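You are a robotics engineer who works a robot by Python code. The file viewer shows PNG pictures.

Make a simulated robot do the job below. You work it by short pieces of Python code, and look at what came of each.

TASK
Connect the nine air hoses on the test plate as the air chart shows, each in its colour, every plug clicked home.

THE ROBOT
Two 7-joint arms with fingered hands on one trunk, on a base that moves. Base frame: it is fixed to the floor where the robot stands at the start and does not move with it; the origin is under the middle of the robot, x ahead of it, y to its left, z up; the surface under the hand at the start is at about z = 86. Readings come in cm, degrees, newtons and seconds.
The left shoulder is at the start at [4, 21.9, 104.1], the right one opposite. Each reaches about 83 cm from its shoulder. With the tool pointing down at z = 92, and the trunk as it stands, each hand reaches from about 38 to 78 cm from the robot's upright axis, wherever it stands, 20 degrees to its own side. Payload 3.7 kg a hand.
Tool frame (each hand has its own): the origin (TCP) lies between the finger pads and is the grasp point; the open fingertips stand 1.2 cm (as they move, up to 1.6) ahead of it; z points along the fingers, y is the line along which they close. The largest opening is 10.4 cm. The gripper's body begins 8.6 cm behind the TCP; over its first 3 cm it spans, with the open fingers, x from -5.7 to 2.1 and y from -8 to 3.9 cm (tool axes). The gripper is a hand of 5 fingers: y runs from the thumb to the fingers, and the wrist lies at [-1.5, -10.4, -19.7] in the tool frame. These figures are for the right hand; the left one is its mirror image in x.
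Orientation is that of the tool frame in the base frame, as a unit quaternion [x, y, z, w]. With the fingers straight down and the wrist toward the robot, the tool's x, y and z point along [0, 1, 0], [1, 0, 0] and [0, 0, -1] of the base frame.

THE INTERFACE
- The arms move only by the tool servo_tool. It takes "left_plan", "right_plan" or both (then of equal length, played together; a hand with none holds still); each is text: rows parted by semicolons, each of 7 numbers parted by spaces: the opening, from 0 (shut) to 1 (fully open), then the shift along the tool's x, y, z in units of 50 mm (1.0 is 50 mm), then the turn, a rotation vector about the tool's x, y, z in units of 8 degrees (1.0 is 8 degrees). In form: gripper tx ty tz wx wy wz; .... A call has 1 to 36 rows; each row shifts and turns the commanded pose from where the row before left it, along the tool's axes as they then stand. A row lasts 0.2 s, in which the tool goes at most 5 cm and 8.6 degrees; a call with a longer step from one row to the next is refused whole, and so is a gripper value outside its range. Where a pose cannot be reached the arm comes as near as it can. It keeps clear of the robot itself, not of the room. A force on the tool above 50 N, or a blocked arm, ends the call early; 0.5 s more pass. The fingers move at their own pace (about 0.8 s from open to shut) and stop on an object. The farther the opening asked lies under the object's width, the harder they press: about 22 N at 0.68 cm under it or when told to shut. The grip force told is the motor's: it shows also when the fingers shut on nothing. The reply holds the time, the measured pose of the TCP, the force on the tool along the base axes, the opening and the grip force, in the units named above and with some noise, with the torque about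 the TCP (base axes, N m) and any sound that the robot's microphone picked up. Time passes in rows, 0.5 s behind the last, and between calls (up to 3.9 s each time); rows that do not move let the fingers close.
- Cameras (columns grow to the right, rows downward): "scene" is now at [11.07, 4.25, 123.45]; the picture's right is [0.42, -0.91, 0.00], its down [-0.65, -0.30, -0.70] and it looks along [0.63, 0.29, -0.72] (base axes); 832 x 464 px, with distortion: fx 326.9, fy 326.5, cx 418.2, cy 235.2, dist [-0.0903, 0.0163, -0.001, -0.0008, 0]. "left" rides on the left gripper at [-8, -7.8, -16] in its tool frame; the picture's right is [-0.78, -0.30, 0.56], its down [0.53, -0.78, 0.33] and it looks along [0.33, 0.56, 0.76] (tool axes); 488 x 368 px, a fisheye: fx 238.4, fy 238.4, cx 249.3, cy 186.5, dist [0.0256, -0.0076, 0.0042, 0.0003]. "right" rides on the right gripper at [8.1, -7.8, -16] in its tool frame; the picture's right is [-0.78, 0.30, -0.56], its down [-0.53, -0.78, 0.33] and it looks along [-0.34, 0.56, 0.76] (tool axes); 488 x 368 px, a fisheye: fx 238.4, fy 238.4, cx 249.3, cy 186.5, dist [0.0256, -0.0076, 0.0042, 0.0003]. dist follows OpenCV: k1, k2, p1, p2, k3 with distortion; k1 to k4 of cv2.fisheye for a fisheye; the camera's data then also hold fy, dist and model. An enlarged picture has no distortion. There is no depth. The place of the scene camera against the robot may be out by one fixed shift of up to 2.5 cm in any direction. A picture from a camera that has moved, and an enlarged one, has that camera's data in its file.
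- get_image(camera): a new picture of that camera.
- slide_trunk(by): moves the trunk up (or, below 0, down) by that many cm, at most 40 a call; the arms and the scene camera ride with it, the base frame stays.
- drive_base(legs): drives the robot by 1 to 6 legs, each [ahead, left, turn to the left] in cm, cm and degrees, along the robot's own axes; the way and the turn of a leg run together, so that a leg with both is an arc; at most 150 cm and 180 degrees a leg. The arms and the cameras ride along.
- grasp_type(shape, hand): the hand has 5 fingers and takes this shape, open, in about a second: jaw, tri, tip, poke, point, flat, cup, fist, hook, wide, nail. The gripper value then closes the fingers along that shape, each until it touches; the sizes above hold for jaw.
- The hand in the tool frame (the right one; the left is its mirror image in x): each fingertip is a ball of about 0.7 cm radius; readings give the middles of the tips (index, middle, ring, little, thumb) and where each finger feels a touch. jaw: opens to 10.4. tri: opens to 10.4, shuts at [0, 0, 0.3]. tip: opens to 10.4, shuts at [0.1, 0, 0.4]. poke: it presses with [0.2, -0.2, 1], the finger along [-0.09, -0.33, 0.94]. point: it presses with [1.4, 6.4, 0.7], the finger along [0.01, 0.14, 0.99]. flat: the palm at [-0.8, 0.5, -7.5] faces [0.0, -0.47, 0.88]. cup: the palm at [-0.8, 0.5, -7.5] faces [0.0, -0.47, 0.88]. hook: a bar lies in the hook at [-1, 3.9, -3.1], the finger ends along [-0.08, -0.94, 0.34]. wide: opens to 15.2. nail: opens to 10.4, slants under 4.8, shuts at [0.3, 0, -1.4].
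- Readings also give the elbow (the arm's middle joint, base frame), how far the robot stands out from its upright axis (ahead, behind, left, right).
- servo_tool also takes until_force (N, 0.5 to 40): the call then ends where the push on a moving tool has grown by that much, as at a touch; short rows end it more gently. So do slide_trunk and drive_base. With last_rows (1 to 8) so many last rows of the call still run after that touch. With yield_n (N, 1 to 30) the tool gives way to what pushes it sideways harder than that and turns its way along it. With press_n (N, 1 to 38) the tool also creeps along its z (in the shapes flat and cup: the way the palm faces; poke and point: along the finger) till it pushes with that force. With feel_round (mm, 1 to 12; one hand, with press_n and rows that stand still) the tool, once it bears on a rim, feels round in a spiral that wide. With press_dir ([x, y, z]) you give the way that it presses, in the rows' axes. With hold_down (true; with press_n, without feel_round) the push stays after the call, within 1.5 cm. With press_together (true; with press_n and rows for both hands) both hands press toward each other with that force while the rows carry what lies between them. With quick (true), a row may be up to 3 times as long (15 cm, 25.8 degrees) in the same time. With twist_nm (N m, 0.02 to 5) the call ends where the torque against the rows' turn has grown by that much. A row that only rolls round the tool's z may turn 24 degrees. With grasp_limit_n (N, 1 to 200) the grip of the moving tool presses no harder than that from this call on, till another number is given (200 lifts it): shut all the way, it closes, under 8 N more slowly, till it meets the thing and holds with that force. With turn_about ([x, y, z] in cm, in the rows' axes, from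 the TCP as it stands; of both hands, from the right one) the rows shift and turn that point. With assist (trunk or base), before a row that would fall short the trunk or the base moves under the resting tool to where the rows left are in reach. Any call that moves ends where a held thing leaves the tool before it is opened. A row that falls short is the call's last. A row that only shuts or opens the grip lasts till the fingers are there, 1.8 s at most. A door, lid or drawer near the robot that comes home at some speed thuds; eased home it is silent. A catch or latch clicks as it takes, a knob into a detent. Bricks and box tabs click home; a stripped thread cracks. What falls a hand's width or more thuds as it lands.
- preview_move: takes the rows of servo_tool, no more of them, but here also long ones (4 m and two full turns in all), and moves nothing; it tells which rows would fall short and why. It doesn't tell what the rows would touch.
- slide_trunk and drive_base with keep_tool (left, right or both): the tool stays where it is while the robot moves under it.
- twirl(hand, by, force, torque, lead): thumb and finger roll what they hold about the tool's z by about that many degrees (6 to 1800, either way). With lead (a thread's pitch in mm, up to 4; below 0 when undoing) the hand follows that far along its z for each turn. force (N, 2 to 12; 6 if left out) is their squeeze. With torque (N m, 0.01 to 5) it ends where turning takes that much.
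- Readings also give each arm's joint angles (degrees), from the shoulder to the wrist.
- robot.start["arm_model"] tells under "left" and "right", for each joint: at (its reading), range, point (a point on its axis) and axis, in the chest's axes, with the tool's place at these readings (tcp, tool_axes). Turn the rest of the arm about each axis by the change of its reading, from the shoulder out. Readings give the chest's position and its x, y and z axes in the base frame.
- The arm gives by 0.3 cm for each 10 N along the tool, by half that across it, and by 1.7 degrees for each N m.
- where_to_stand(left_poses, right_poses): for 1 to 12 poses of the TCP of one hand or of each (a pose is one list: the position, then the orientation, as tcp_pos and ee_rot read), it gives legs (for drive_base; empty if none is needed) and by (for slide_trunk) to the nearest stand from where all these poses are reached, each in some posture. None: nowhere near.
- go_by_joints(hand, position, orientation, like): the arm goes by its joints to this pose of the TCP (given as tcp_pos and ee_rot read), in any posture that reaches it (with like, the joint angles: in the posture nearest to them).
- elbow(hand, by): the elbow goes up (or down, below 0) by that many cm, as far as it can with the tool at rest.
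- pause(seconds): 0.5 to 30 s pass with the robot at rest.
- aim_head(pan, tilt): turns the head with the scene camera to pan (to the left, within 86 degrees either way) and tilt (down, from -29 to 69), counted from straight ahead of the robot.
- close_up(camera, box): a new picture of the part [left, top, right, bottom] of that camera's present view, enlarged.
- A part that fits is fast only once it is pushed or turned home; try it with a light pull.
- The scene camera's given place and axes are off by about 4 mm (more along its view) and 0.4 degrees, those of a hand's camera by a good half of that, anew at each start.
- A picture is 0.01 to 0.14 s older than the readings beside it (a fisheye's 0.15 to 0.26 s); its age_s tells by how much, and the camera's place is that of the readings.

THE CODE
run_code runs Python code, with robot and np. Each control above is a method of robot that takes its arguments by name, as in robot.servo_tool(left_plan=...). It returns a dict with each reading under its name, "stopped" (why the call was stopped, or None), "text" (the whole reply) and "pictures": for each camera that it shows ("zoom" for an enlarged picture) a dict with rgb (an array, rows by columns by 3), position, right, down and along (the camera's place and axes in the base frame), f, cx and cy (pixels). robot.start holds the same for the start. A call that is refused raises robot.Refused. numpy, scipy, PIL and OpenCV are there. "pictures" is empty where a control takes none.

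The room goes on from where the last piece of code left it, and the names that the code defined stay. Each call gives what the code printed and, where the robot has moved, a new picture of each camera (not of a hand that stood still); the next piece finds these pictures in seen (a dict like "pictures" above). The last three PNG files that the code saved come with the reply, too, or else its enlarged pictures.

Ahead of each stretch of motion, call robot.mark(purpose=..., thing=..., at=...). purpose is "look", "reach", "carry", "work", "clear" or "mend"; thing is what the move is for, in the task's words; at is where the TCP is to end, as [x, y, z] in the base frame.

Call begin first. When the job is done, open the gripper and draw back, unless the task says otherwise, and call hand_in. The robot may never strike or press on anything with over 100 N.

Request:
begin()

```text
The code runs in /workdir/runs/start0.
time_s: 0.0
left_tcp_pos: [43.88, 24.95, 113.66]
left_ee_rot: [0.707, 0.707, -0.002, 0.0]
left_force: [-0.4, 0.0, -0.5]
left_ft_torque: [0.01, 0.01, 0.0]
left_grip_width: 10.36
left_gripper_force: 0.1
left_shape: jaw
left_fingertips: [[-0.6, 5.79, 0.29], [1.04, 5.91, 0.38], [2.74, 5.96, 0.0], [4.27, 5.67, -1.96], [-0.04, -5.84, 0.22]]
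left_joint angles: [119.9, 52.5, -69.6, 101.5, 88.7, -105.3, 48.0]
left_elbow: [21.57, 45.85, 114.88]
right_tcp_pos: [27.94, -9.66, 112.44]
right_ee_rot: [0.707, 0.707, 0.001, -0.001]
right_force: [-0.8, -0.2, 0.3]
right_ft_torque: [0.02, -0.02, -0.01]
right_grip_width: 10.37
right_gripper_force: 0.0
right_shape: jaw
right_fingertips: [[0.65, 5.75, 0.36], [-1.09, 5.86, 0.4], [-2.82, 5.88, 0.04], [-4.29, 5.72, -1.93], [-0.05, -5.92, 0.26]]
right_joint angles: [148.3, 38.4, -82.7, 122.2, -64.7, 97.9, -93.3]
right_elbow: [17.34, -40.1, 126.44]
trunk travel left (down, up): [-27.8, 19.4]
robot x, y, heading: [-0.32, 0.54, -0.1]
stands out: [51.5, 40.8, 53.4, 46.5]
chest position: [0.12, 0.02, 104.08]
chest axes: [[1.0, 0.0, -0.0006], [0.0, 1.0, -0.0006], [0.0006, 0.0006, 1.0]]
head pan, tilt: [24.9, 45.6]
at 0 s; pictures: scene, right, left
```

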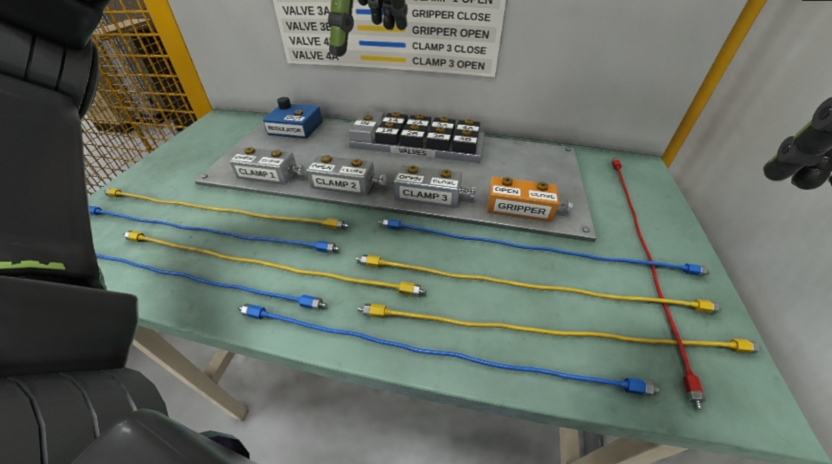

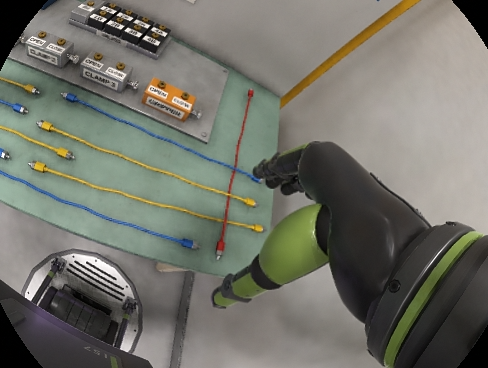

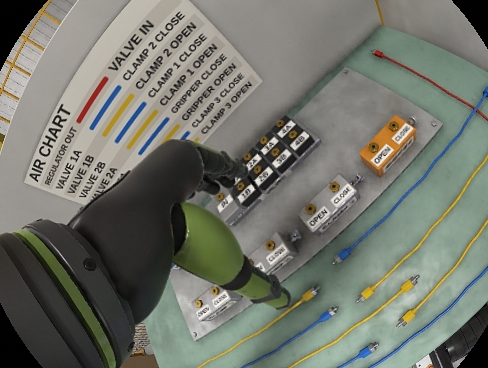

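```python
import pprint
print({k:v for k,v in robot.start.items() if k not in('pictures','text')})
for c,p in robot.start['pictures'].items():
    print(c,{k:v for k,v in p.items() if k!='rgb'})
robot.close_up(camera='left',box=[10,0,290,220])
robot.close_up(camera='scene',box=[260,0,520,100])
robot.close_up(camera='scene',box=[330,90,500,180])
```

```text
{'stopped': None, 'time_s': 0.0, 'left_tcp_pos': [43.88, 24.95, 113.66], 'left_ee_rot': [0.707, 0.707, -0.002, 0.0], 'left_force': [-0.4, 0.0, -0.5], 'left_ft_torque': [0.01, 0.01, 0.0], 'left_grip_width': 10.36, 'left_gripper_force': 0.1, 'left_shape': 'jaw', 'left_fingertips': [[-0.6, 5.79, 0.29], [1.04, 5.91, 0.38], [2.74, 5.96, 0.0], [4.27, 5.67, -1.96], [-0.04, -5.84, 0.22]], 'left_joint angles': [119.9, 52.5, -69.6, 101.5, 88.7, -105.3, 48.0], 'left_elbow': [21.57, 45.85, 114.88], 'right_tcp_pos': [27.94, -9.66, 112.44], 'right_ee_rot': [0.707, 0.707, 0.001, -0.001], 'right_force': [-0.8, -0.2, 0.3], 'right_ft_torque': [0.02, -0.02, -0.01], 'right_grip_width': 10.37, 'right_gripper_force': 0.0, 'right_shape': 'jaw', 'right_fingertips': [[0.65, 5.75, 0.36], [-1.09, 5.86, 0.4], [-2.82, 5.88, 0.04], [-4.29, 5.72, -1.93], [-0.05, -5.92, 0.26]], 'right_joint angles': [148.3, 38.4, -82.7, 122.2, -64.7, 97.9, -93.3], 'right_elbow': [17.34, -40.1, 126.44], 'trunk travel left (down, up)': [-27.8, 19.4], 'robot x, y, heading': [-0.32, 0.54, -0.1], 'stands out': [51.5, 40.8, 53.4, 46.5], 'chest position': [0.12, 0.02, 104.08], 'chest axes': [[1.0, 0.0, -0.0006], [0.0, 1.0, -0.0006], [0.0006, 0.0006, 1.0]], 'head pan, tilt': [24.9, 45.6], 'arm_model': {'left': {'at': [119.87, 52.53, -69.57, 101.46, 88.68, -105.27, 48.03], 'range': [[-66.0, 170.0], [-23.0, 147.0], [-147.0, 147.0], [2.0, 144.0], [-164.0, 164.0], [-115.0, 115.0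], [-172.0, 172.0]], 'point': [[3.94, 15.0, 0.07], [3.94, 21.85, 0.07], [8.96, 29.4, 2.97], [21.61, 45.88, 11.06], [26.17, 40.49, 17.53], [33.27, 26.22, 29.47], [36.58, 26.22, 25.07]], 'axis': [[0.0, -1.0, -0.0006], [-0.4985, -0.0005, 0.8669], [-0.5273, -0.7935, -0.3038], [0.7074, -0.212, -0.6743], [-0.3566, 0.7167, -0.5993], [-0.5939, -0.6691, -0.4468], [-0.6019, 0.001, 0.7986]], 'slides': [False, False, False, False, False, False, False], 'tcp': [43.71, 24.7, 9.74], 'tool_axes': [[0.0002, 1.0, -0.0011], [1.0, -0.0002, 0.0001], [0.0001, -0.0011, -1.0]]}, 'right': {'at': [148.26, 38.4, -82.66, 122.17, -64.67, 97.92, -93.26], 'range': [[-66.0, 170.0], [-23.0, 147.0], [-147.0, 147.0], [2.0, 144.0], [-164.0, 164.0], [-115.0, 115.0], [-172.0, 172.0]], 'point': [[3.94, -15.13, 0.05], [3.94, -21.98, 0.05], [7.86, -27.89, 6.39], [17.44, -40.14, 22.37], [18.01, -31.1, 25.49], [17.27, -11.42, 28.4], [20.58, -11.41, 24.01]], 'axis': [[0.0, -1.0, -0.0006], [0.8507, 0.0003, -0.5256], [0.4119, -0.6216, 0.6663], [-0.8854, -0.1004, 0.4538], [-0.0372, 0.9886, 0.1461], [-0.7976, 0.0587, -0.6004], [0.6015, 0.0013, -0.7989]], 'slides': [False, False, False, False, False, False, False], 'tcp': [27.71, -9.88, 8.68], 'tool_axes': [[0.0006, 1.0, 0.0021], [1.0, -0.0006, -0.0005], [-0.0005, 0.0021, -1.0]]}}}
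scene {'position': array([ 11.07,   4.25, 123.45]), 'right': array([ 4.213e-01, -9.069e-01,  3.000e-04]), 'down': array([-0.6486, -0.3015, -0.6989]), 'along': array([ 0.6339,  0.2942, -0.7153]), 'f': 326.9, 'cx': 418.2, 'cy': 235.2, 'fy': 326.5, 'dist': array([-0.0903,  0.0163, -0.001 , -0.0008,  0.    ]), 'model': 'radial', 'age_s': 0.023}
right {'position': array([ 20.11,  -1.84, 128.63]), 'right': array([ 0.2962, -0.7765,  0.5562]), 'down': array([-0.7782, -0.5338, -0.3309]), 'along': array([ 0.5538, -0.3349, -0.7623]), 'f': 238.4, 'cx': 249.3, 'cy': 186.5, 'fy': 238.4, 'dist': array([ 0.0256, -0.0076,  0.0042,  0.0003]), 'model': 'fisheye', 'age_s': 0.163}
left {'position': array([ 36.13,  16.8 , 129.55]), 'right': array([-0.2972, -0.7761, -0.5561]), 'down': array([-0.7768,  0.5352, -0.3319]), 'along': array([ 0.5552,  0.3333, -0.762 ]), 'f': 238.4, 'cx': 249.3, 'cy': 186.5, 'fy': 238.4, 'dist': array([ 0.0256, -0.0076,  0.0042,  0.0003]), 'model': 'fisheye', 'age_s': 0.189}
at 0 s; pictures: 002_zoom.png, 003_zoom.png, 004_zoom.png
```

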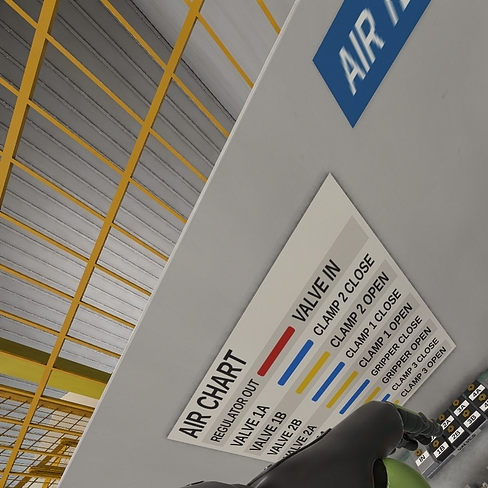

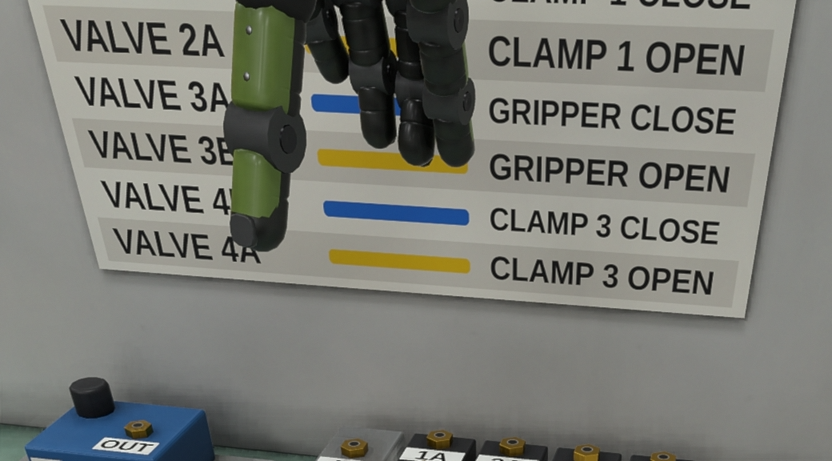

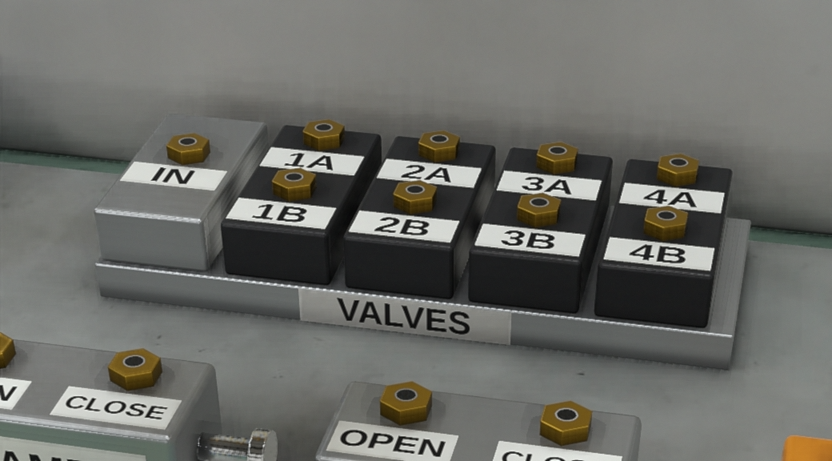

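```python
r1=robot.close_up(camera='left',box=[20,70,200,215])
r2=robot.close_up(camera='scene',box=[220,80,400,200])
r3=robot.close_up(camera='scene',box=[390,150,590,240])
print({k:v for k,v in r3['pictures']['zoom'].items() if k!='rgb'})
```

```text
{'position': array([ 11.07,   4.25, 123.45]), 'right': array([ 4.213e-01, -9.069e-01,  3.000e-04]), 'down': array([-0.6486, -0.3015, -0.6989]), 'along': array([ 0.6339,  0.2942, -0.7153]), 'f': 1321.8, 'cx': 114.6, 'cy': 397.9, 'age_s': 0.023}
at 0 s; pictures: 005_zoom.png, 006_zoom.png, 007_zoom.png
```

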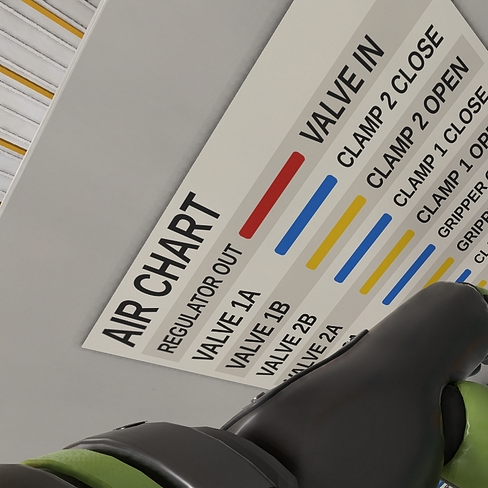

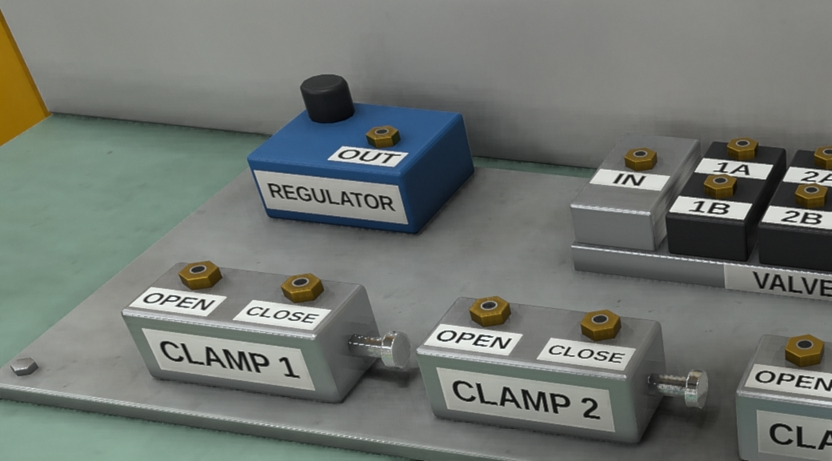

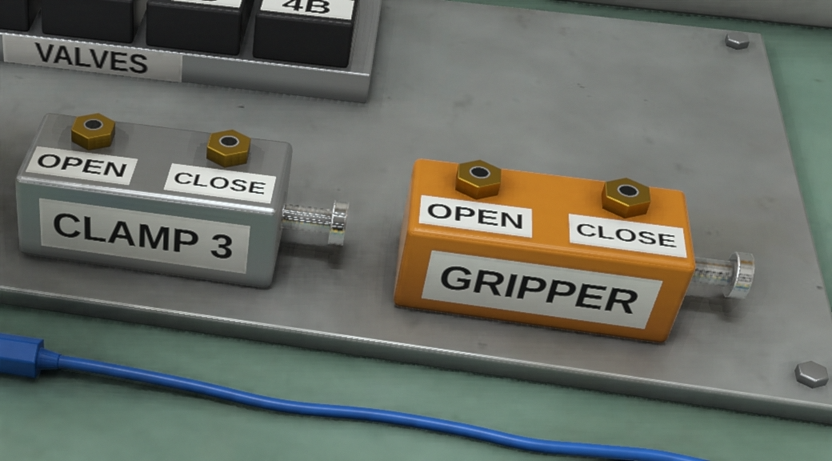

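```python
r1=robot.close_up(camera='scene',box=[610,340,770,430])
r2=robot.close_up(camera='scene',box=[290,240,440,330])
r3=robot.close_up(camera='scene',box=[80,170,240,270])
```

```text
at 0 s; pictures: 008_zoom.png, 009_zoom.png, 010_zoom.png
```

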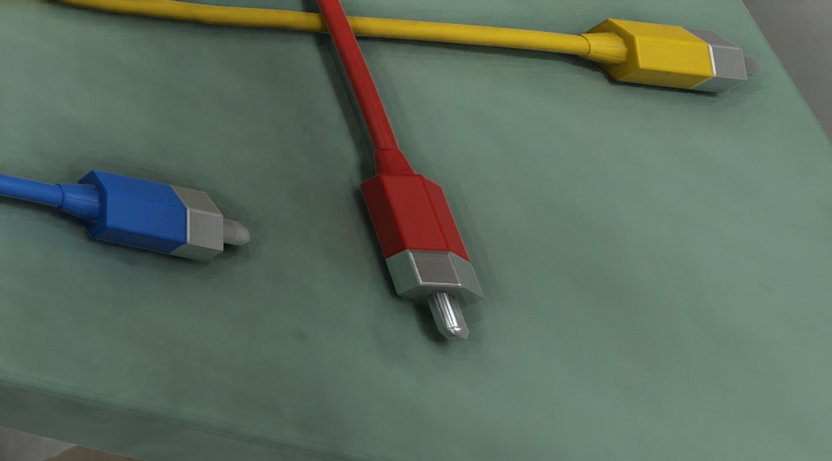

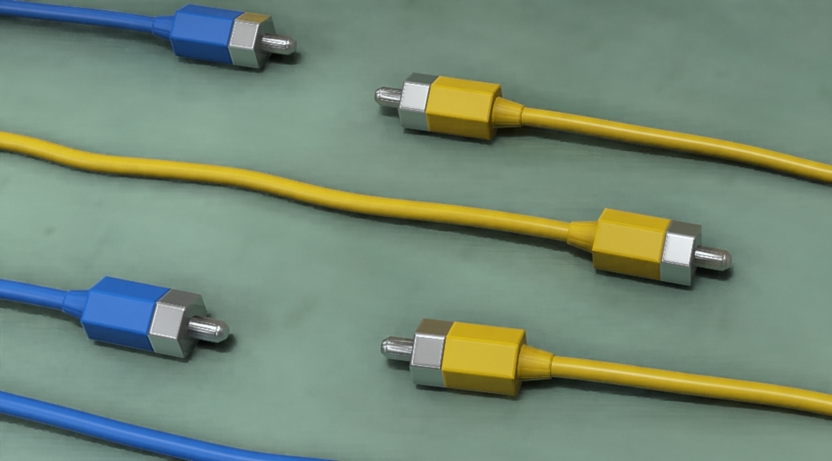

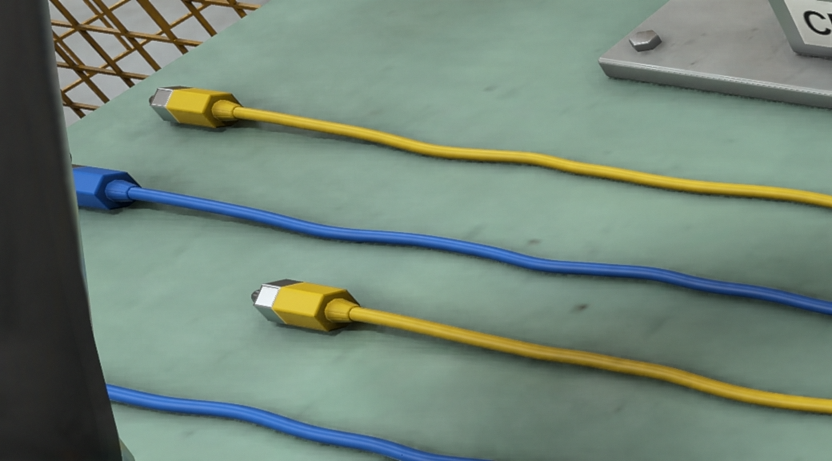

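```python
import cv2, os
from PIL import Image, ImageDraw
from scipy.spatial.transform import Rotation as Rot
from scipy.optimize import least_squares
np.set_printoptions(precision=2,suppress=True,linewidth=160)
def camR(p):
    R=np.array([p['right'],p['down'],p['along']],float).T
    u,_,vt=np.linalg.svd(R); return u@vt
def K(p): return np.array([[p['f'],0,p['cx']],[0,p.get('fy',p['f']),p['cy']],[0,0,1.]])
def ray(p,uv):
    uv=np.array(uv,float).reshape(-1,1,2)
    m=p.get('model')
    if m=='fisheye': n=cv2.fisheye.undistortPoints(uv,K(p),np.array(p['dist'],float)).reshape(-1,2)
    elif m=='radial': n=cv2.undistortPointsIter(uv,K(p),np.array(p['dist'],float),None,None,(3,50,1e-9)).reshape(-1,2)
    else: n=(uv.reshape(-1,2)-[p['cx'],p['cy']])/p['f']
    d=np.c_[n,np.ones(len(n))]@camR(p).T
    d/=np.linalg.norm(d,axis=1)[:,None]
    return d[0] if len(d)==1 else d
def proj(p,X):
    X=np.array(X,float).reshape(-1,3)
    c=(X-p['position'])@camR(p)
    m=p.get('model')
    if m=='fisheye':
        r=np.hypot(c[:,0],c[:,1]); th=np.arctan2(r,c[:,2]); k=p['dist']
        td=th*(1+k[0]*th**2+k[1]*th**4+k[2]*th**6+k[3]*th**8)
        uv=c[:,:2]/np.maximum(r,1e-9)[:,None]*td[:,None]*p['f']+[p['cx'],p['cy']]
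    elif m=='radial':
        uv=cv2.projectPoints(c,np.zeros(3),np.zeros(3),K(p),np.array(p['dist'],float))[0].reshape(-1,2)
    else: uv=c[:,:2]/c[:,2:]*p['f']+[p['cx'],p['cy']]
    return uv[0] if len(uv)==1 else uv
def onz(p,uv,z):
    d=np.atleast_2d(ray(p,uv)); t=(z-p['position'][2])/d[:,2]
    X=p['position']+d*t[:,None]
    return X[0] if len(X)==1 else X
def tri(obs):
    A=np.zeros((3,3));b=np.zeros(3)
    for p,uv in obs:
        d=ray(p,uv);M=np.eye(3)-np.outer(d,d);A+=M;b+=M@p['position']
    X=np.linalg.solve(A,b)
    return X,[np.linalg.norm(np.cross(X-p['position'],ray(p,uv))) for p,uv in obs]
def zoom(cam,box):
    return robot.close_up(camera=cam,box=[int(round(b)) for b in box])['pictures']['zoom']
def save(img,name):
    Image.fromarray(np.ascontiguousarray(img)).save(name)
S0=robot.start['pictures']
zl1=zoom('left',[210,105,330,225]); zl2=zoom('left',[295,110,425,240]); zr1=zoom('right',[70,0,190,120])
for z in (zl1,zl2,zr1): print({k:v for k,v in z.items() if k!='rgb'},z['rgb'].shape)
print(os.getcwd(),os.listdir('.'))
```

```text
{'position': array([ 36.13,  16.8 , 129.55]), 'right': array([-0.3 , -0.78, -0.56]), 'down': array([-0.78,  0.54, -0.33]), 'along': array([ 0.56,  0.33, -0.76]), 'f': 907.5, 'cx': 156.3, 'cy': 334.4, 'age_s': 0.189} (488, 488, 3)
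{'position': array([ 36.13,  16.8 , 129.55]), 'right': array([-0.3 , -0.78, -0.56]), 'down': array([-0.78,  0.54, -0.33]), 'along': array([ 0.56,  0.33, -0.76]), 'f': 663.3, 'cx': -129.1, 'cy': 286.2, 'age_s': 0.189} (488, 488, 3)
{'position': array([ 20.11,  -1.84, 128.63]), 'right': array([ 0.3 , -0.78,  0.56]), 'down': array([-0.78, -0.53, -0.33]), 'along': array([ 0.55, -0.33, -0.76]), 'f': 493.2, 'cx': 611.6, 'cy': 631.5, 'age_s': 0.163} (488, 488, 3)
/workdir/runs/start0 ['now.json', '.link', '.new', '.mark', '.shown', 'printed.txt', 'pics']
at 0 s; pictures: 011_zoom.png, 012_zoom.png, 013_zoom.png
```

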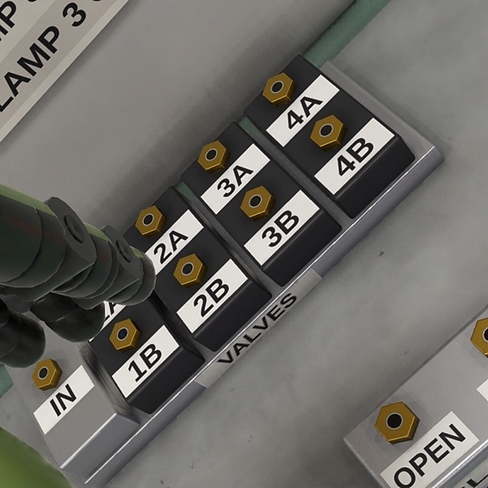

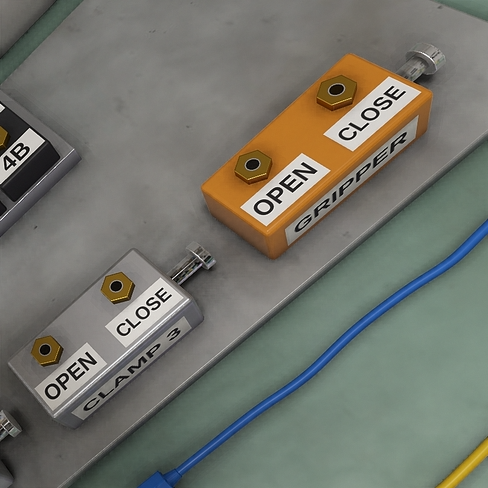

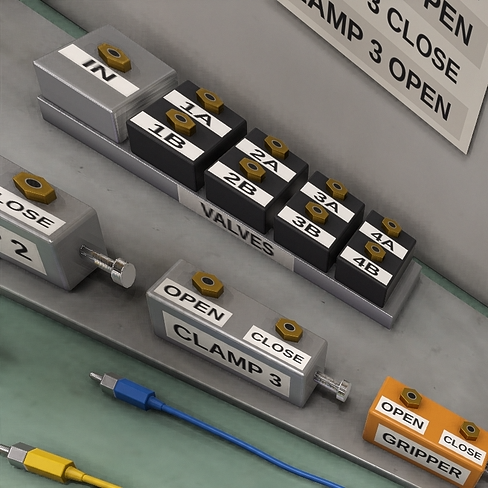

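```python
L={'4A':(zl1,(277,88)),'4B':(zl1,(327,130)),'3A':(zl1,(212,154)),'3B':(zl1,(256,201)),'2A':(zl1,(149,219)),'2B':(zl1,(188,269)),'1B':(zl1,(122,334)),'IN':(zl1,(44,374)),
'C3O':(zl2,(45,349)),'C3C':(zl2,(117,286)),'GO':(zl2,(252,164)),'GC':(zl2,(337,90))}
Rr={'4A':(393,225),'4B':(375,249),'3A':(337,186),'3B':(317,210),'2A':(277,145),'2B':(253,167),'1B':(182,119),'IN':(115,53),'C3O':(208,281),'C3C':(289,326),'GO':(411,396),'GC':(471,429)}
P0={}
for k in L:
    X,e=tri([L[k],(zr1,Rr[k])]);P0[k]=X
    print(k,X,np.round(e,2),proj(S0['scene'],X))
```

```text
4A [73.69 21.01 91.3 ] [0.27 0.27] [471.51 124.5 ]
4B [68.71 19.92 91.49] [0.16 0.16] [469.02 135.33]
3A [72.39 26.07 91.45] [0.17 0.17] [446.77 121.53]
3B [67.68 25.05 91.4 ] [0.18 0.18] [442.99 132.54]
2A [71.51 31.29 91.18] [0.16 0.16] [422.51 119.63]
2B [66.67 30.21 91.29] [0.2 0.2] [417.52 129.96]
1B [65.72 35.46 91.15] [0.23 0.23] [392.57 127.51]
IN [66.46 41.07 91.38] [0.26 0.26] [370.94 119.91]
C3O [52.66 23.99 91.45] [0.19 0.19] [415.85 172.73]
C3C [53.7  18.45 91.69] [0.19 0.19] [448.83 176.46]
GO [55.98  8.8  91.43] [0.16 0.16] [509.04 185.29]
GC [57.11  3.27 91.54] [0.24 0.24] [544.31 189.98]
at 0 s; pictures: none, as the robot has not moved
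```

```python
from scipy import ndimage as ndi
def find_hole(z,guess,rad=30,dbg=False):
    """centre of dark hole inside the light ring of a brass port near guess"""
    im=z['rgb'].astype(float); r,g,b=im[...,0],im[...,1],im[...,2]
    brass=(r>b*1.9)&(r>45)&(g>0.62*r)&(g<0.88*r)
    brass=ndi.binary_closing(brass,iterations=1)
    H,W=brass.shape
    holes=ndi.binary_fill_holes(brass)&~brass
    lab,n=ndi.label(holes); best=None
    for i in range(1,n+1):
        ys,xs=np.nonzero(lab==i)
        if len(xs)<15: continue
        c=np.array([xs.mean(),ys.mean()]); d=np.linalg.norm(c-guess)
        if d<rad and (best is None or len(xs)>best[1]): best=(c,len(xs))
    return best
def zoom_at(cam,p,X,half=None):
    uv=proj(p,X); H,W=p['rgb'].shape[:2]
    hw=half or W/12
    hh=hw*H/W if cam=='scene' else hw
    cx=np.clip(uv[0],hw,W-hw); cy=np.clip(uv[1],hh,H-hh)
    return zoom(cam,[cx-hw,cy-hh,cx+hw,cy+hh])
# scene zooms
zs=[zoom('scene',b) for b in ([350,95,490,173],[225,100,365,178],[310,140,450,218],[430,145,570,223])]
```

```text
at 0 s; pictures: 015_zoom.png, 016_zoom.png, 017_zoom.png
```

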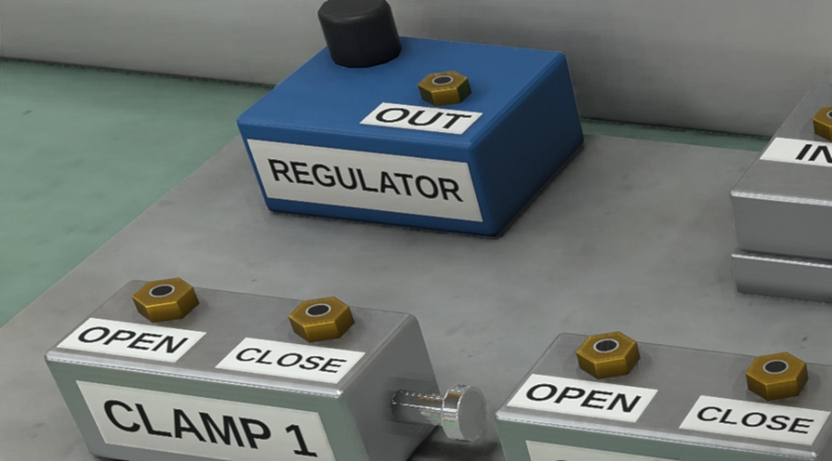

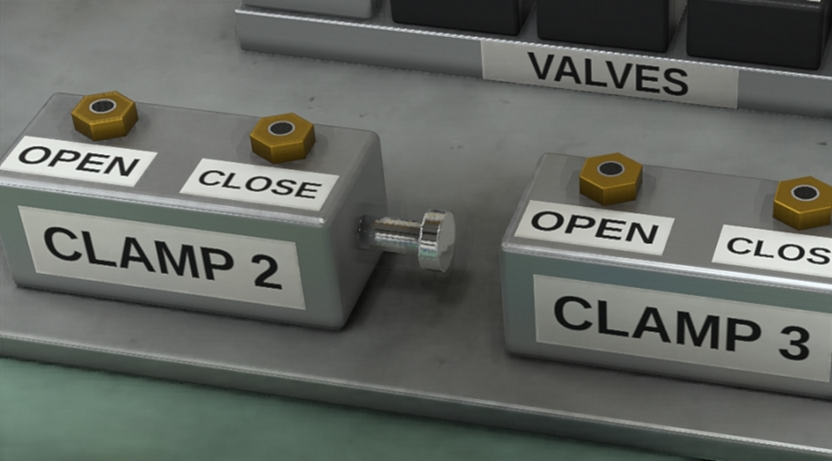

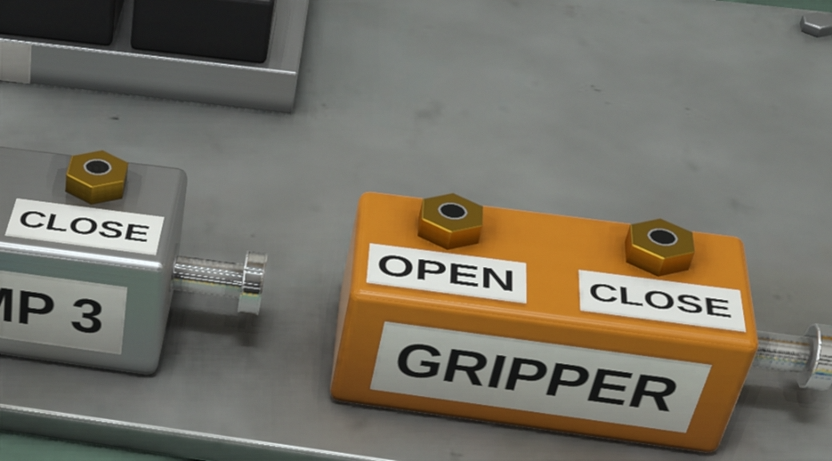

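```python
def holes_in(z,minA=12):
    im=z['rgb'].astype(float); r,g,b=im[...,0],im[...,1],im[...,2]
    brass=(r>b*1.8+8)&(g>0.55*r)&(g<0.92*r)
    grey=~((r>b*1.45+6))
    lab,n=ndi.label(grey); out=[]
    for i,sl in enumerate(ndi.find_objects(lab),1):
        m=lab[sl]==i; A=m.sum()
        if A<minA or A>4000: continue
        if sl[0].start==0 or sl[1].start==0 or sl[0].stop==im.shape[0] or sl[1].stop==im.shape[1]: continue
        full=np.zeros(grey.shape,bool); full[sl]=m
        ring=ndi.binary_dilation(full,iterations=3)&~ndi.binary_dilation(full,iterations=1)
        if brass[ring].mean()<0.6: continue
        v=im.mean(2); 
        lo=np.percentile(v[full],15); hi=np.percentile(v[full],92)
        if lo>80 or hi-lo<25: continue
        dark=full&(v<(lo+hi)/2)
        l2,n2=ndi.label(dark)
        if n2==0: continue
        sz=ndi.sum(dark,l2,range(1,n2+1)); dark=l2==(np.argmax(sz)+1)
        ys,xs=np.nonzero(dark); out.append((xs.mean(),ys.mean(),len(xs)))
    return out
for z in zs: print(np.round(holes_in(z),1).tolist())
for z in (zl1,zl2,zr1): print(np.round(holes_in(z),1).tolist())
save(zs[0]['rgb'],'a.png')
```

```text
[[276.1, 111.4, 96.0], [414.0, 124.9, 99.0], [113.4, 128.1, 98.0], [555.3, 138.9, 100.0], [699.9, 153.0, 102.0], [240.3, 170.4, 113.0], [385.3, 185.4, 117.0], [533.4, 200.6, 121.0], [685.3, 216.4, 125.0], [49.5, 390.5, 198.0], [374.4, 430.5, 211.0]]
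[[441.9, 79.8, 86.0], [161.4, 290.3, 150.0], [317.8, 309.6, 157.0], [605.8, 345.2, 171.0], [775.2, 366.2, 179.0]]
[[102.2, 105.8, 189.0], [280.9, 127.8, 201.0], [610.4, 168.3, 216.0], [804.8, 192.4, 225.0]]
[[97.0, 166.6, 221.0], [452.2, 210.5, 244.0], [662.2, 236.6, 258.0]]
[[276.6, 86.6, 76.0], [325.7, 129.9, 90.0], [210.8, 154.2, 69.0], [254.9, 200.6, 84.0], [148.0, 219.2, 65.0], [187.1, 268.4, 78.0], [122.1, 333.4, 76.0], [42.5, 372.7, 61.0], [393.9, 420.5, 155.0]]
[[337.5, 84.3, 6.0], [397.4, 141.8, 106.0], [304.2, 171.1, 158.0], [252.1, 163.9, 99.0], [115.7, 285.8, 83.0], [44.6, 349.3, 75.0]]
[[113.4, 52.5, 36.0], [209.4, 96.5, 26.0], [180.1, 117.7, 29.0], [253.2, 166.8, 19.0], [32.7, 182.6, 69.0], [317.4, 209.9, 14.0], [207.3, 280.8, 45.0], [289.0, 326.7, 24.0], [411.4, 395.8, 19.0], [386.9, 406.5, 50.0], [402.5, 445.3, 66.0], [469.9, 428.1, 15.0]]
at 0 s; pictures: a.png
```

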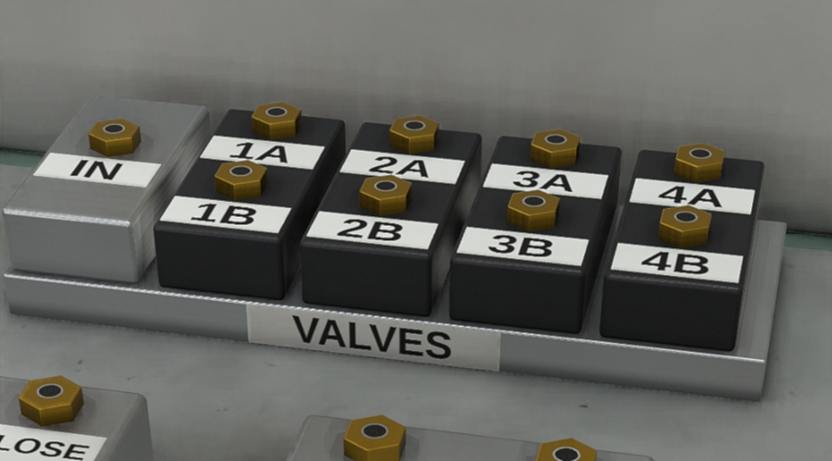

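```python
OBS=[]  # (cam, picture, name, uv)
def slim(z): return {k:v for k,v in z.items() if k!='rgb'}
for zi,d in ((0,{'1A':(276.1,111.4),'2A':(414,124.9),'IN':(113.4,128.1),'3A':(555.3,138.9),'4A':(699.9,153),'1B':(240.3,170.4),'2B':(385.3,185.4),'3B':(533.4,200.6),'4B':(685.3,216.4)}),
 (1,{'OUT':(441.9,79.8),'C1O':(161.4,290.3),'C1C':(317.8,309.6),'C2O':(605.8,345.2),'C2C':(775.2,366.2)}),(2,{'C3O':(610.4,168.3),'C3C':(804.8,192.4)}),(3,{'GO':(452.2,210.5),'GC':(662.2,236.6)})):
    for k,uv in d.items(): OBS.append(('scene',slim(zs[zi]),k,uv))
sc={k:(p,uv) for c,p,k,uv in OBS}
# rough shift
sh=np.mean([P0[k]-onz(*sc[k],91.4) for k in P0],axis=0);print(sh)
G={k:onz(*sc[k],91.4)+sh for k in sc}
G.update(P0)
for cam in ('left','right'):
    for k,X in G.items():
        uv=proj(S0[cam],X)
        if not(12<uv[0]<476 and 5<uv[1]<360): continue
        z=zoom_at(cam,S0[cam],X,half=30)
        g=proj(z,X); hs=[h for h in holes_in(z) if np.hypot(h[0]-g[0],h[1]-g[1])<35 and h[2]>40]
        print(cam,k,g,np.round(hs,1).tolist(),z['f'])
        if len(hs)==1: OBS.append((cam,slim(z),k,hs[0][:2]))
```

```text
[-1.34 -1.04 -0.  ]
left 1A [243.93 245.88] [] 1820.5
left 2A [247.9  245.97] [[245.3, 252.3, 271.0]] 1820.5
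left IN [250.47 239.77] [[246.2, 246.1, 264.0]] 1820.5
left 3A [237.78 252.8 ] [[235.8, 259.6, 289.0]] 1820.5
left 4A [234.76 258.93] [[234.2, 265.7, 283.0]] 1741.2
left 1B [248.87 246.48] [[247.9, 254.1, 307.0]] 1820.5
left 2B [240.07 249.88] [[237.7, 256.4, 326.0]] 1820.5
left 3B [239.32 250.78] [[237.0, 257.2, 349.0]] 1820.5
left 4B [232.17 258.98] [[229.9, 265.3, 347.0]] 1761.1
left OUT [262.07 228.74] [] 1644.6
left C1O [263.81 221.72] [] 1368.0
left C1C [256.6  226.31] [[268.2, 206.6, 301.0]] 1502.2
left C2O [245.02 235.14] [] 1721.6
left C2C [236.75 229.04] [[241.0, 218.6, 469.0]] 1774.8
left C3O [229.33 240.69] [[227.4, 250.0, 590.0]] 1771.4
left C3C [234.14 246.95] [[230.5, 255.0, 596.0]] 1689.9
left GO [222.84 258.25] [[222.6, 264.4, 467.0]] 1376.2
left GC [211.48 267.89] [] 1163.7
right 2A [256.84 162.6 ] [[259.2, 160.0, 96.0]] 873.9
right 3A [263.58 206.64] [[266.7, 206.0, 94.0]] 938.1
right 4A [270.68 259.42] [[273.3, 257.2, 94.0]] 997.1
right 1B [260.63 177.86] [[263.4, 176.9, 104.0]] 768.7
right 2B [269.92 218.9 ] [[273.2, 217.7, 102.0]] 838.1
right 3B [273.94 263.94] [[277.6, 262.9, 102.0]] 908.4
right 4B [272.04 280.63] [[275.9, 279.2, 109.0]] 1009.2
right C2O [232.22 368.84] [] 341.4
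right C2C [301.98 393.48] [] 320.9
right C3O [283.69 281.14] [[288.0, 280.9, 175.0]] 873.1
right C3C [280.  279.3] [[286.1, 280.7, 214.0]] 1060.4
right GO [271.05 272.17] [[277.4, 269.7, 258.0]] 1368.0
right GC [261.04 261.8 ] [[267.2, 258.8, 269.0]] 1522.1
at 0 s; pictures: 046_zoom.png, 047_zoom.png, 048_zoom.png
```

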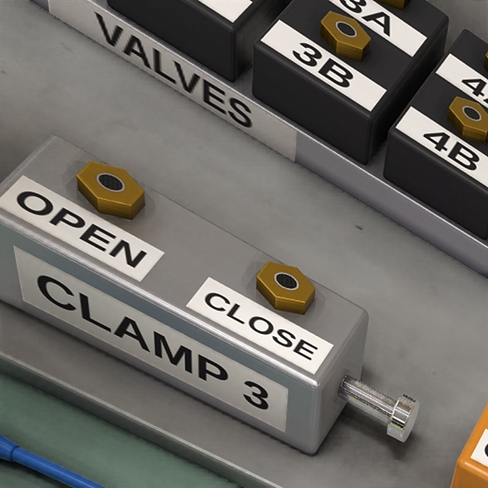

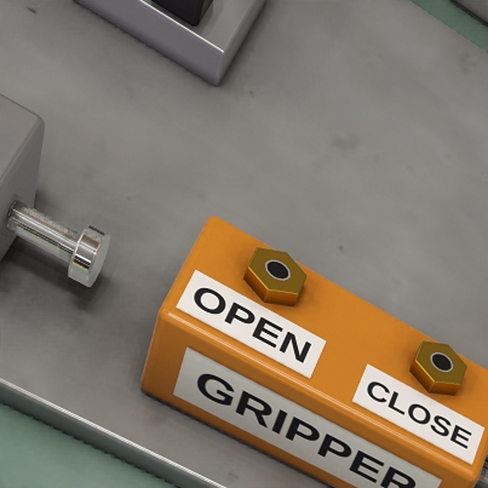

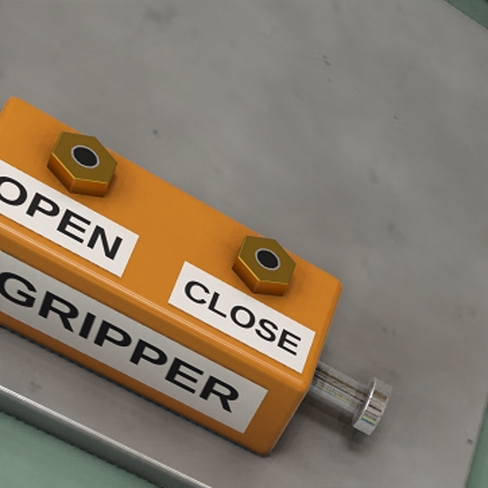

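```python
NAMES=list(G)
CAMS=['scene','left','right']
def corr(p,c,par):
    """picture with camera offsets applied: par=[dpos(3), drot(3) deg in camera axes]; hand cams dpos in camera axes, scene dpos in base axes"""
    q=dict(p); R=camR(p)
    q['position']=np.array(p['position'],float)+(par[:3] if c=='scene' else R@par[:3])
    R2=R@Rot.from_rotvec(np.radians(par[3:6])).as_matrix()
    q['right'],q['down'],q['along']=R2.T
    return q
def bundle(OBS,samez=True):
    def res(x):
        cp=x[:18].reshape(3,6); X=x[18:-1].reshape(-1,3); zz=x[-1]; r=[]
        for c,p,k,uv in OBS:
            q=corr(p,c,cp[CAMS.index(c)])
            r+=list((proj(q,X[NAMES.index(k)])-uv)/p['f']/0.0005)
        r+=list(cp[0,:3]/1.5)+list(cp[0,3:]/0.3)
        for i in (1,2): r+=list(cp[i,:3]/0.17)+list(cp[i,3:]/0.17)
        r+=[(X[i,2]-zz)/(0.03 if samez else 1) for i in range(len(X))]
        return np.array(r)
    x0=np.r_[np.zeros(18),np.array([G[k] for k in NAMES]).ravel(),91.4]
    s=least_squares(res,x0,loss='soft_l1')
    return s
for sz in (False,True):
    s=bundle(OBS,sz); print(s.cost,np.abs(s.fun).max()); print(s.x[:18].reshape(3,6))
    X=s.x[18:-1].reshape(-1,3)
    for k,x in zip(NAMES,X): print(k,x,end='; ')
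    print()
CP=dict(zip(CAMS,s.x[:18].reshape(3,6))); PORT=dict(zip(NAMES,X))
```

```text
3.2113945317808135 1.4486497098110978
[[-0.06 -0.27 -1.31  0.43  0.18  0.07]
 [ 0.03 -0.06  0.03  0.03  0.04 -0.16]
 [-0.04  0.   -0.07 -0.05 -0.24  0.  ]]
1A [69.84 36.25 91.61]; 2A [71.06 31.21 91.57]; IN [66.22 41.05 91.56]; 3A [72.15 26.11 91.6 ]; 4A [73.28 21.02 91.61]; 1B [65.23 35.27 91.57]; 2B [66.35 30.16 91.58]; 3B [67.45 25.06 91.61]; 4B [68.53 19.97 91.64]; OUT [62.17 56.41 91.61]; C1O [45.75 54.33 91.61]; C1C [46.98 48.88 91.61]; C2O [49.13 39.17 91.61]; C2C [50.35 33.7  91.61]; C3O [52.46 23.99 91.66]; C3C [53.67 18.51 91.66]; GO [55.83  8.84 91.65]; GC [57.02  3.36 91.67]; 
3.7264565441488857 1.7577510504548202
[[-0.03 -0.27 -1.35  0.52  0.15  0.1 ]
 [ 0.02 -0.05  0.01  0.02  0.06 -0.14]
 [-0.04  0.   -0.05 -0.01 -0.3   0.03]]
1A [69.73 36.2  91.77]; 2A [70.86 31.13 91.76]; IN [66.04 40.92 91.76]; 3A [71.98 26.07 91.77]; 4A [73.1  21.   91.76]; 1B [65.06 35.17 91.76]; 2B [66.18 30.09 91.76]; 3B [67.3  25.03 91.76]; 4B [68.41 19.96 91.77]; OUT [62.12 56.33 91.77]; C1O [45.71 54.23 91.77]; C1C [46.92 48.76 91.77]; C2O [49.06 39.09 91.77]; C2C [50.27 33.64 91.76]; C3O [52.4  23.97 91.77]; C3C [53.6  18.51 91.77]; GO [55.74  8.87 91.76]; GC [56.94  3.4  91.76];
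at 0 s; pictures: none, as the robot has not moved
```

```python
def C(p,c): return corr(p,c,CP[c])
def ortho(p,z,x0,x1,y0,y1,s=10):
    xs=np.arange(x1,x0,-1/s); ys=np.arange(y1,y0,-1/s)
    XX,YY=np.meshgrid(xs,ys,indexing='ij')
    P=np.c_[XX.ravel(),YY.ravel(),np.full(XX.size,z)]
    uv=proj(p,P); c=(P-p['position'])@camR(p)
    uv[c[:,2]<0.35*np.linalg.norm(c,axis=1)]=-100
    uv=uv.reshape(len(xs),len(ys),2).astype(np.float32)
    return cv2.remap(p['rgb'],uv[...,0],uv[...,1],cv2.INTER_CUBIC)
def grid(im,x1,y1,s,step=10):
    im=im.copy();H,W=im.shape[:2]
    for x in range(-200,200,step):
        r=int(round((x1-x)*s))
        if 0<=r<H: cv2.line(im,(0,r),(W,r),(255,255,255),1); cv2.putText(im,'x%d'%x,(2,r-2),0,0.4,(255,255,0),1)
    for y in range(-200,200,step):
        c=int(round((y1-y)*s))
        if 0<=c<W: cv2.line(im,(c,0),(c,H),(255,255,255),1); cv2.putText(im,'y%d'%y,(c+2,12),0,0.4,(255,255,0),1)
    return im
for c in CAMS:
    save(grid(ortho(C(S0[c],c),86.6,5,90,-30,90,9),90,90,9),f'o_{c}.png')
```

```text
at 0 s; pictures: o_scene.png, o_left.png, o_right.png
```

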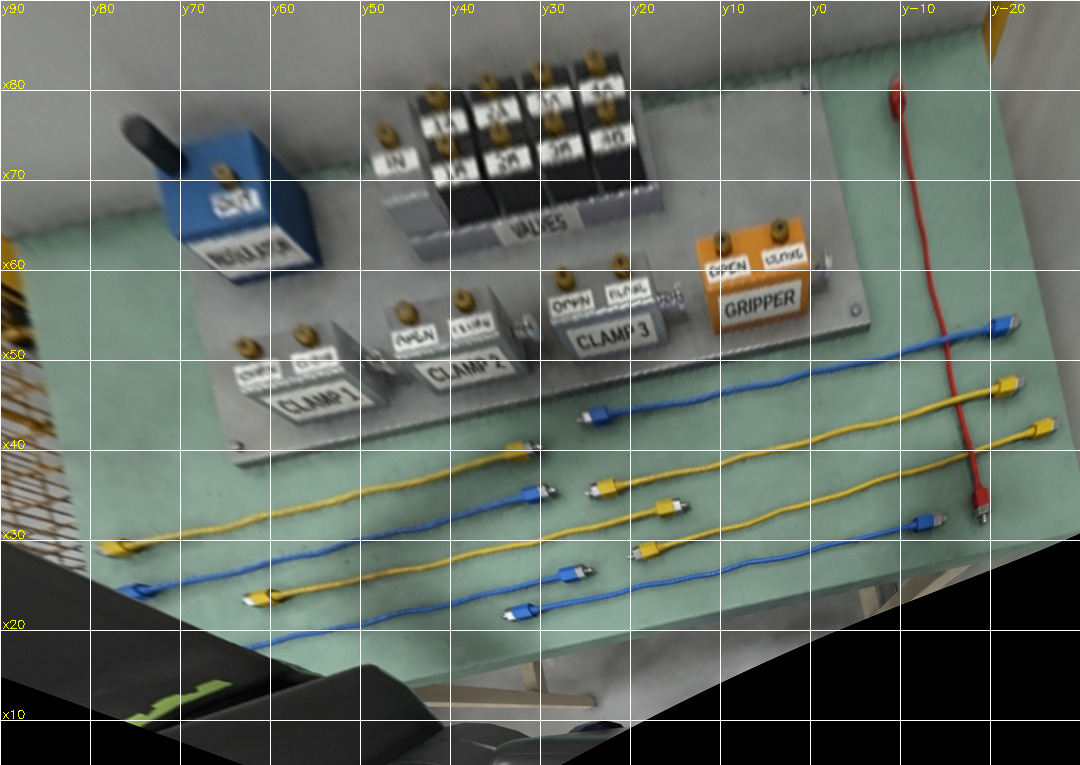

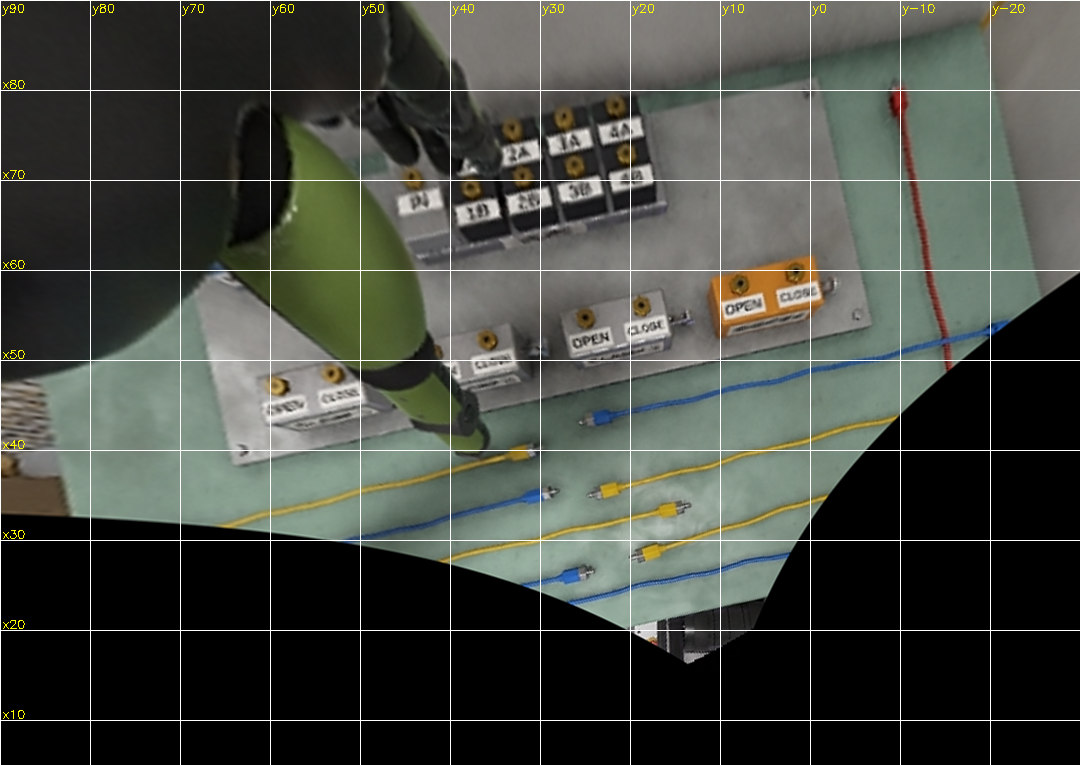

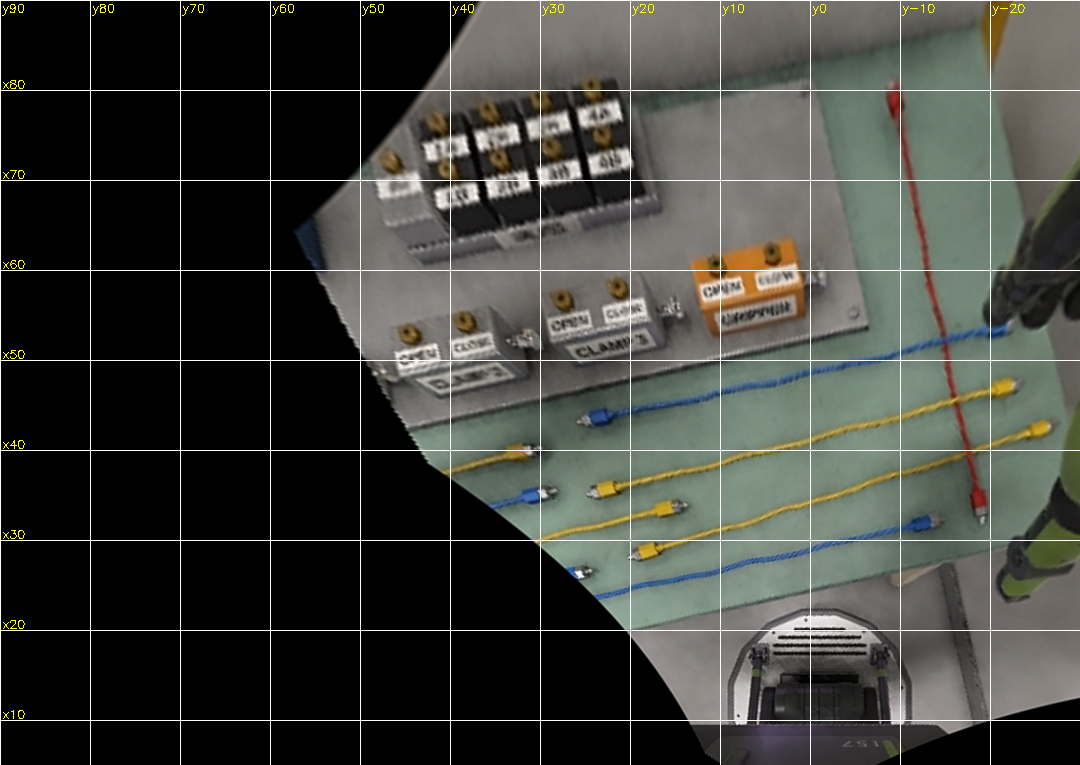

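```python
z1=zoom('right',[0,200,220,368]); z2=zoom('scene',[80,290,420,464]); z3=zoom('scene',[480,350,720,464])
```

```text
at 0 s; pictures: 049_zoom.png, 050_zoom.png, 051_zoom.png
```

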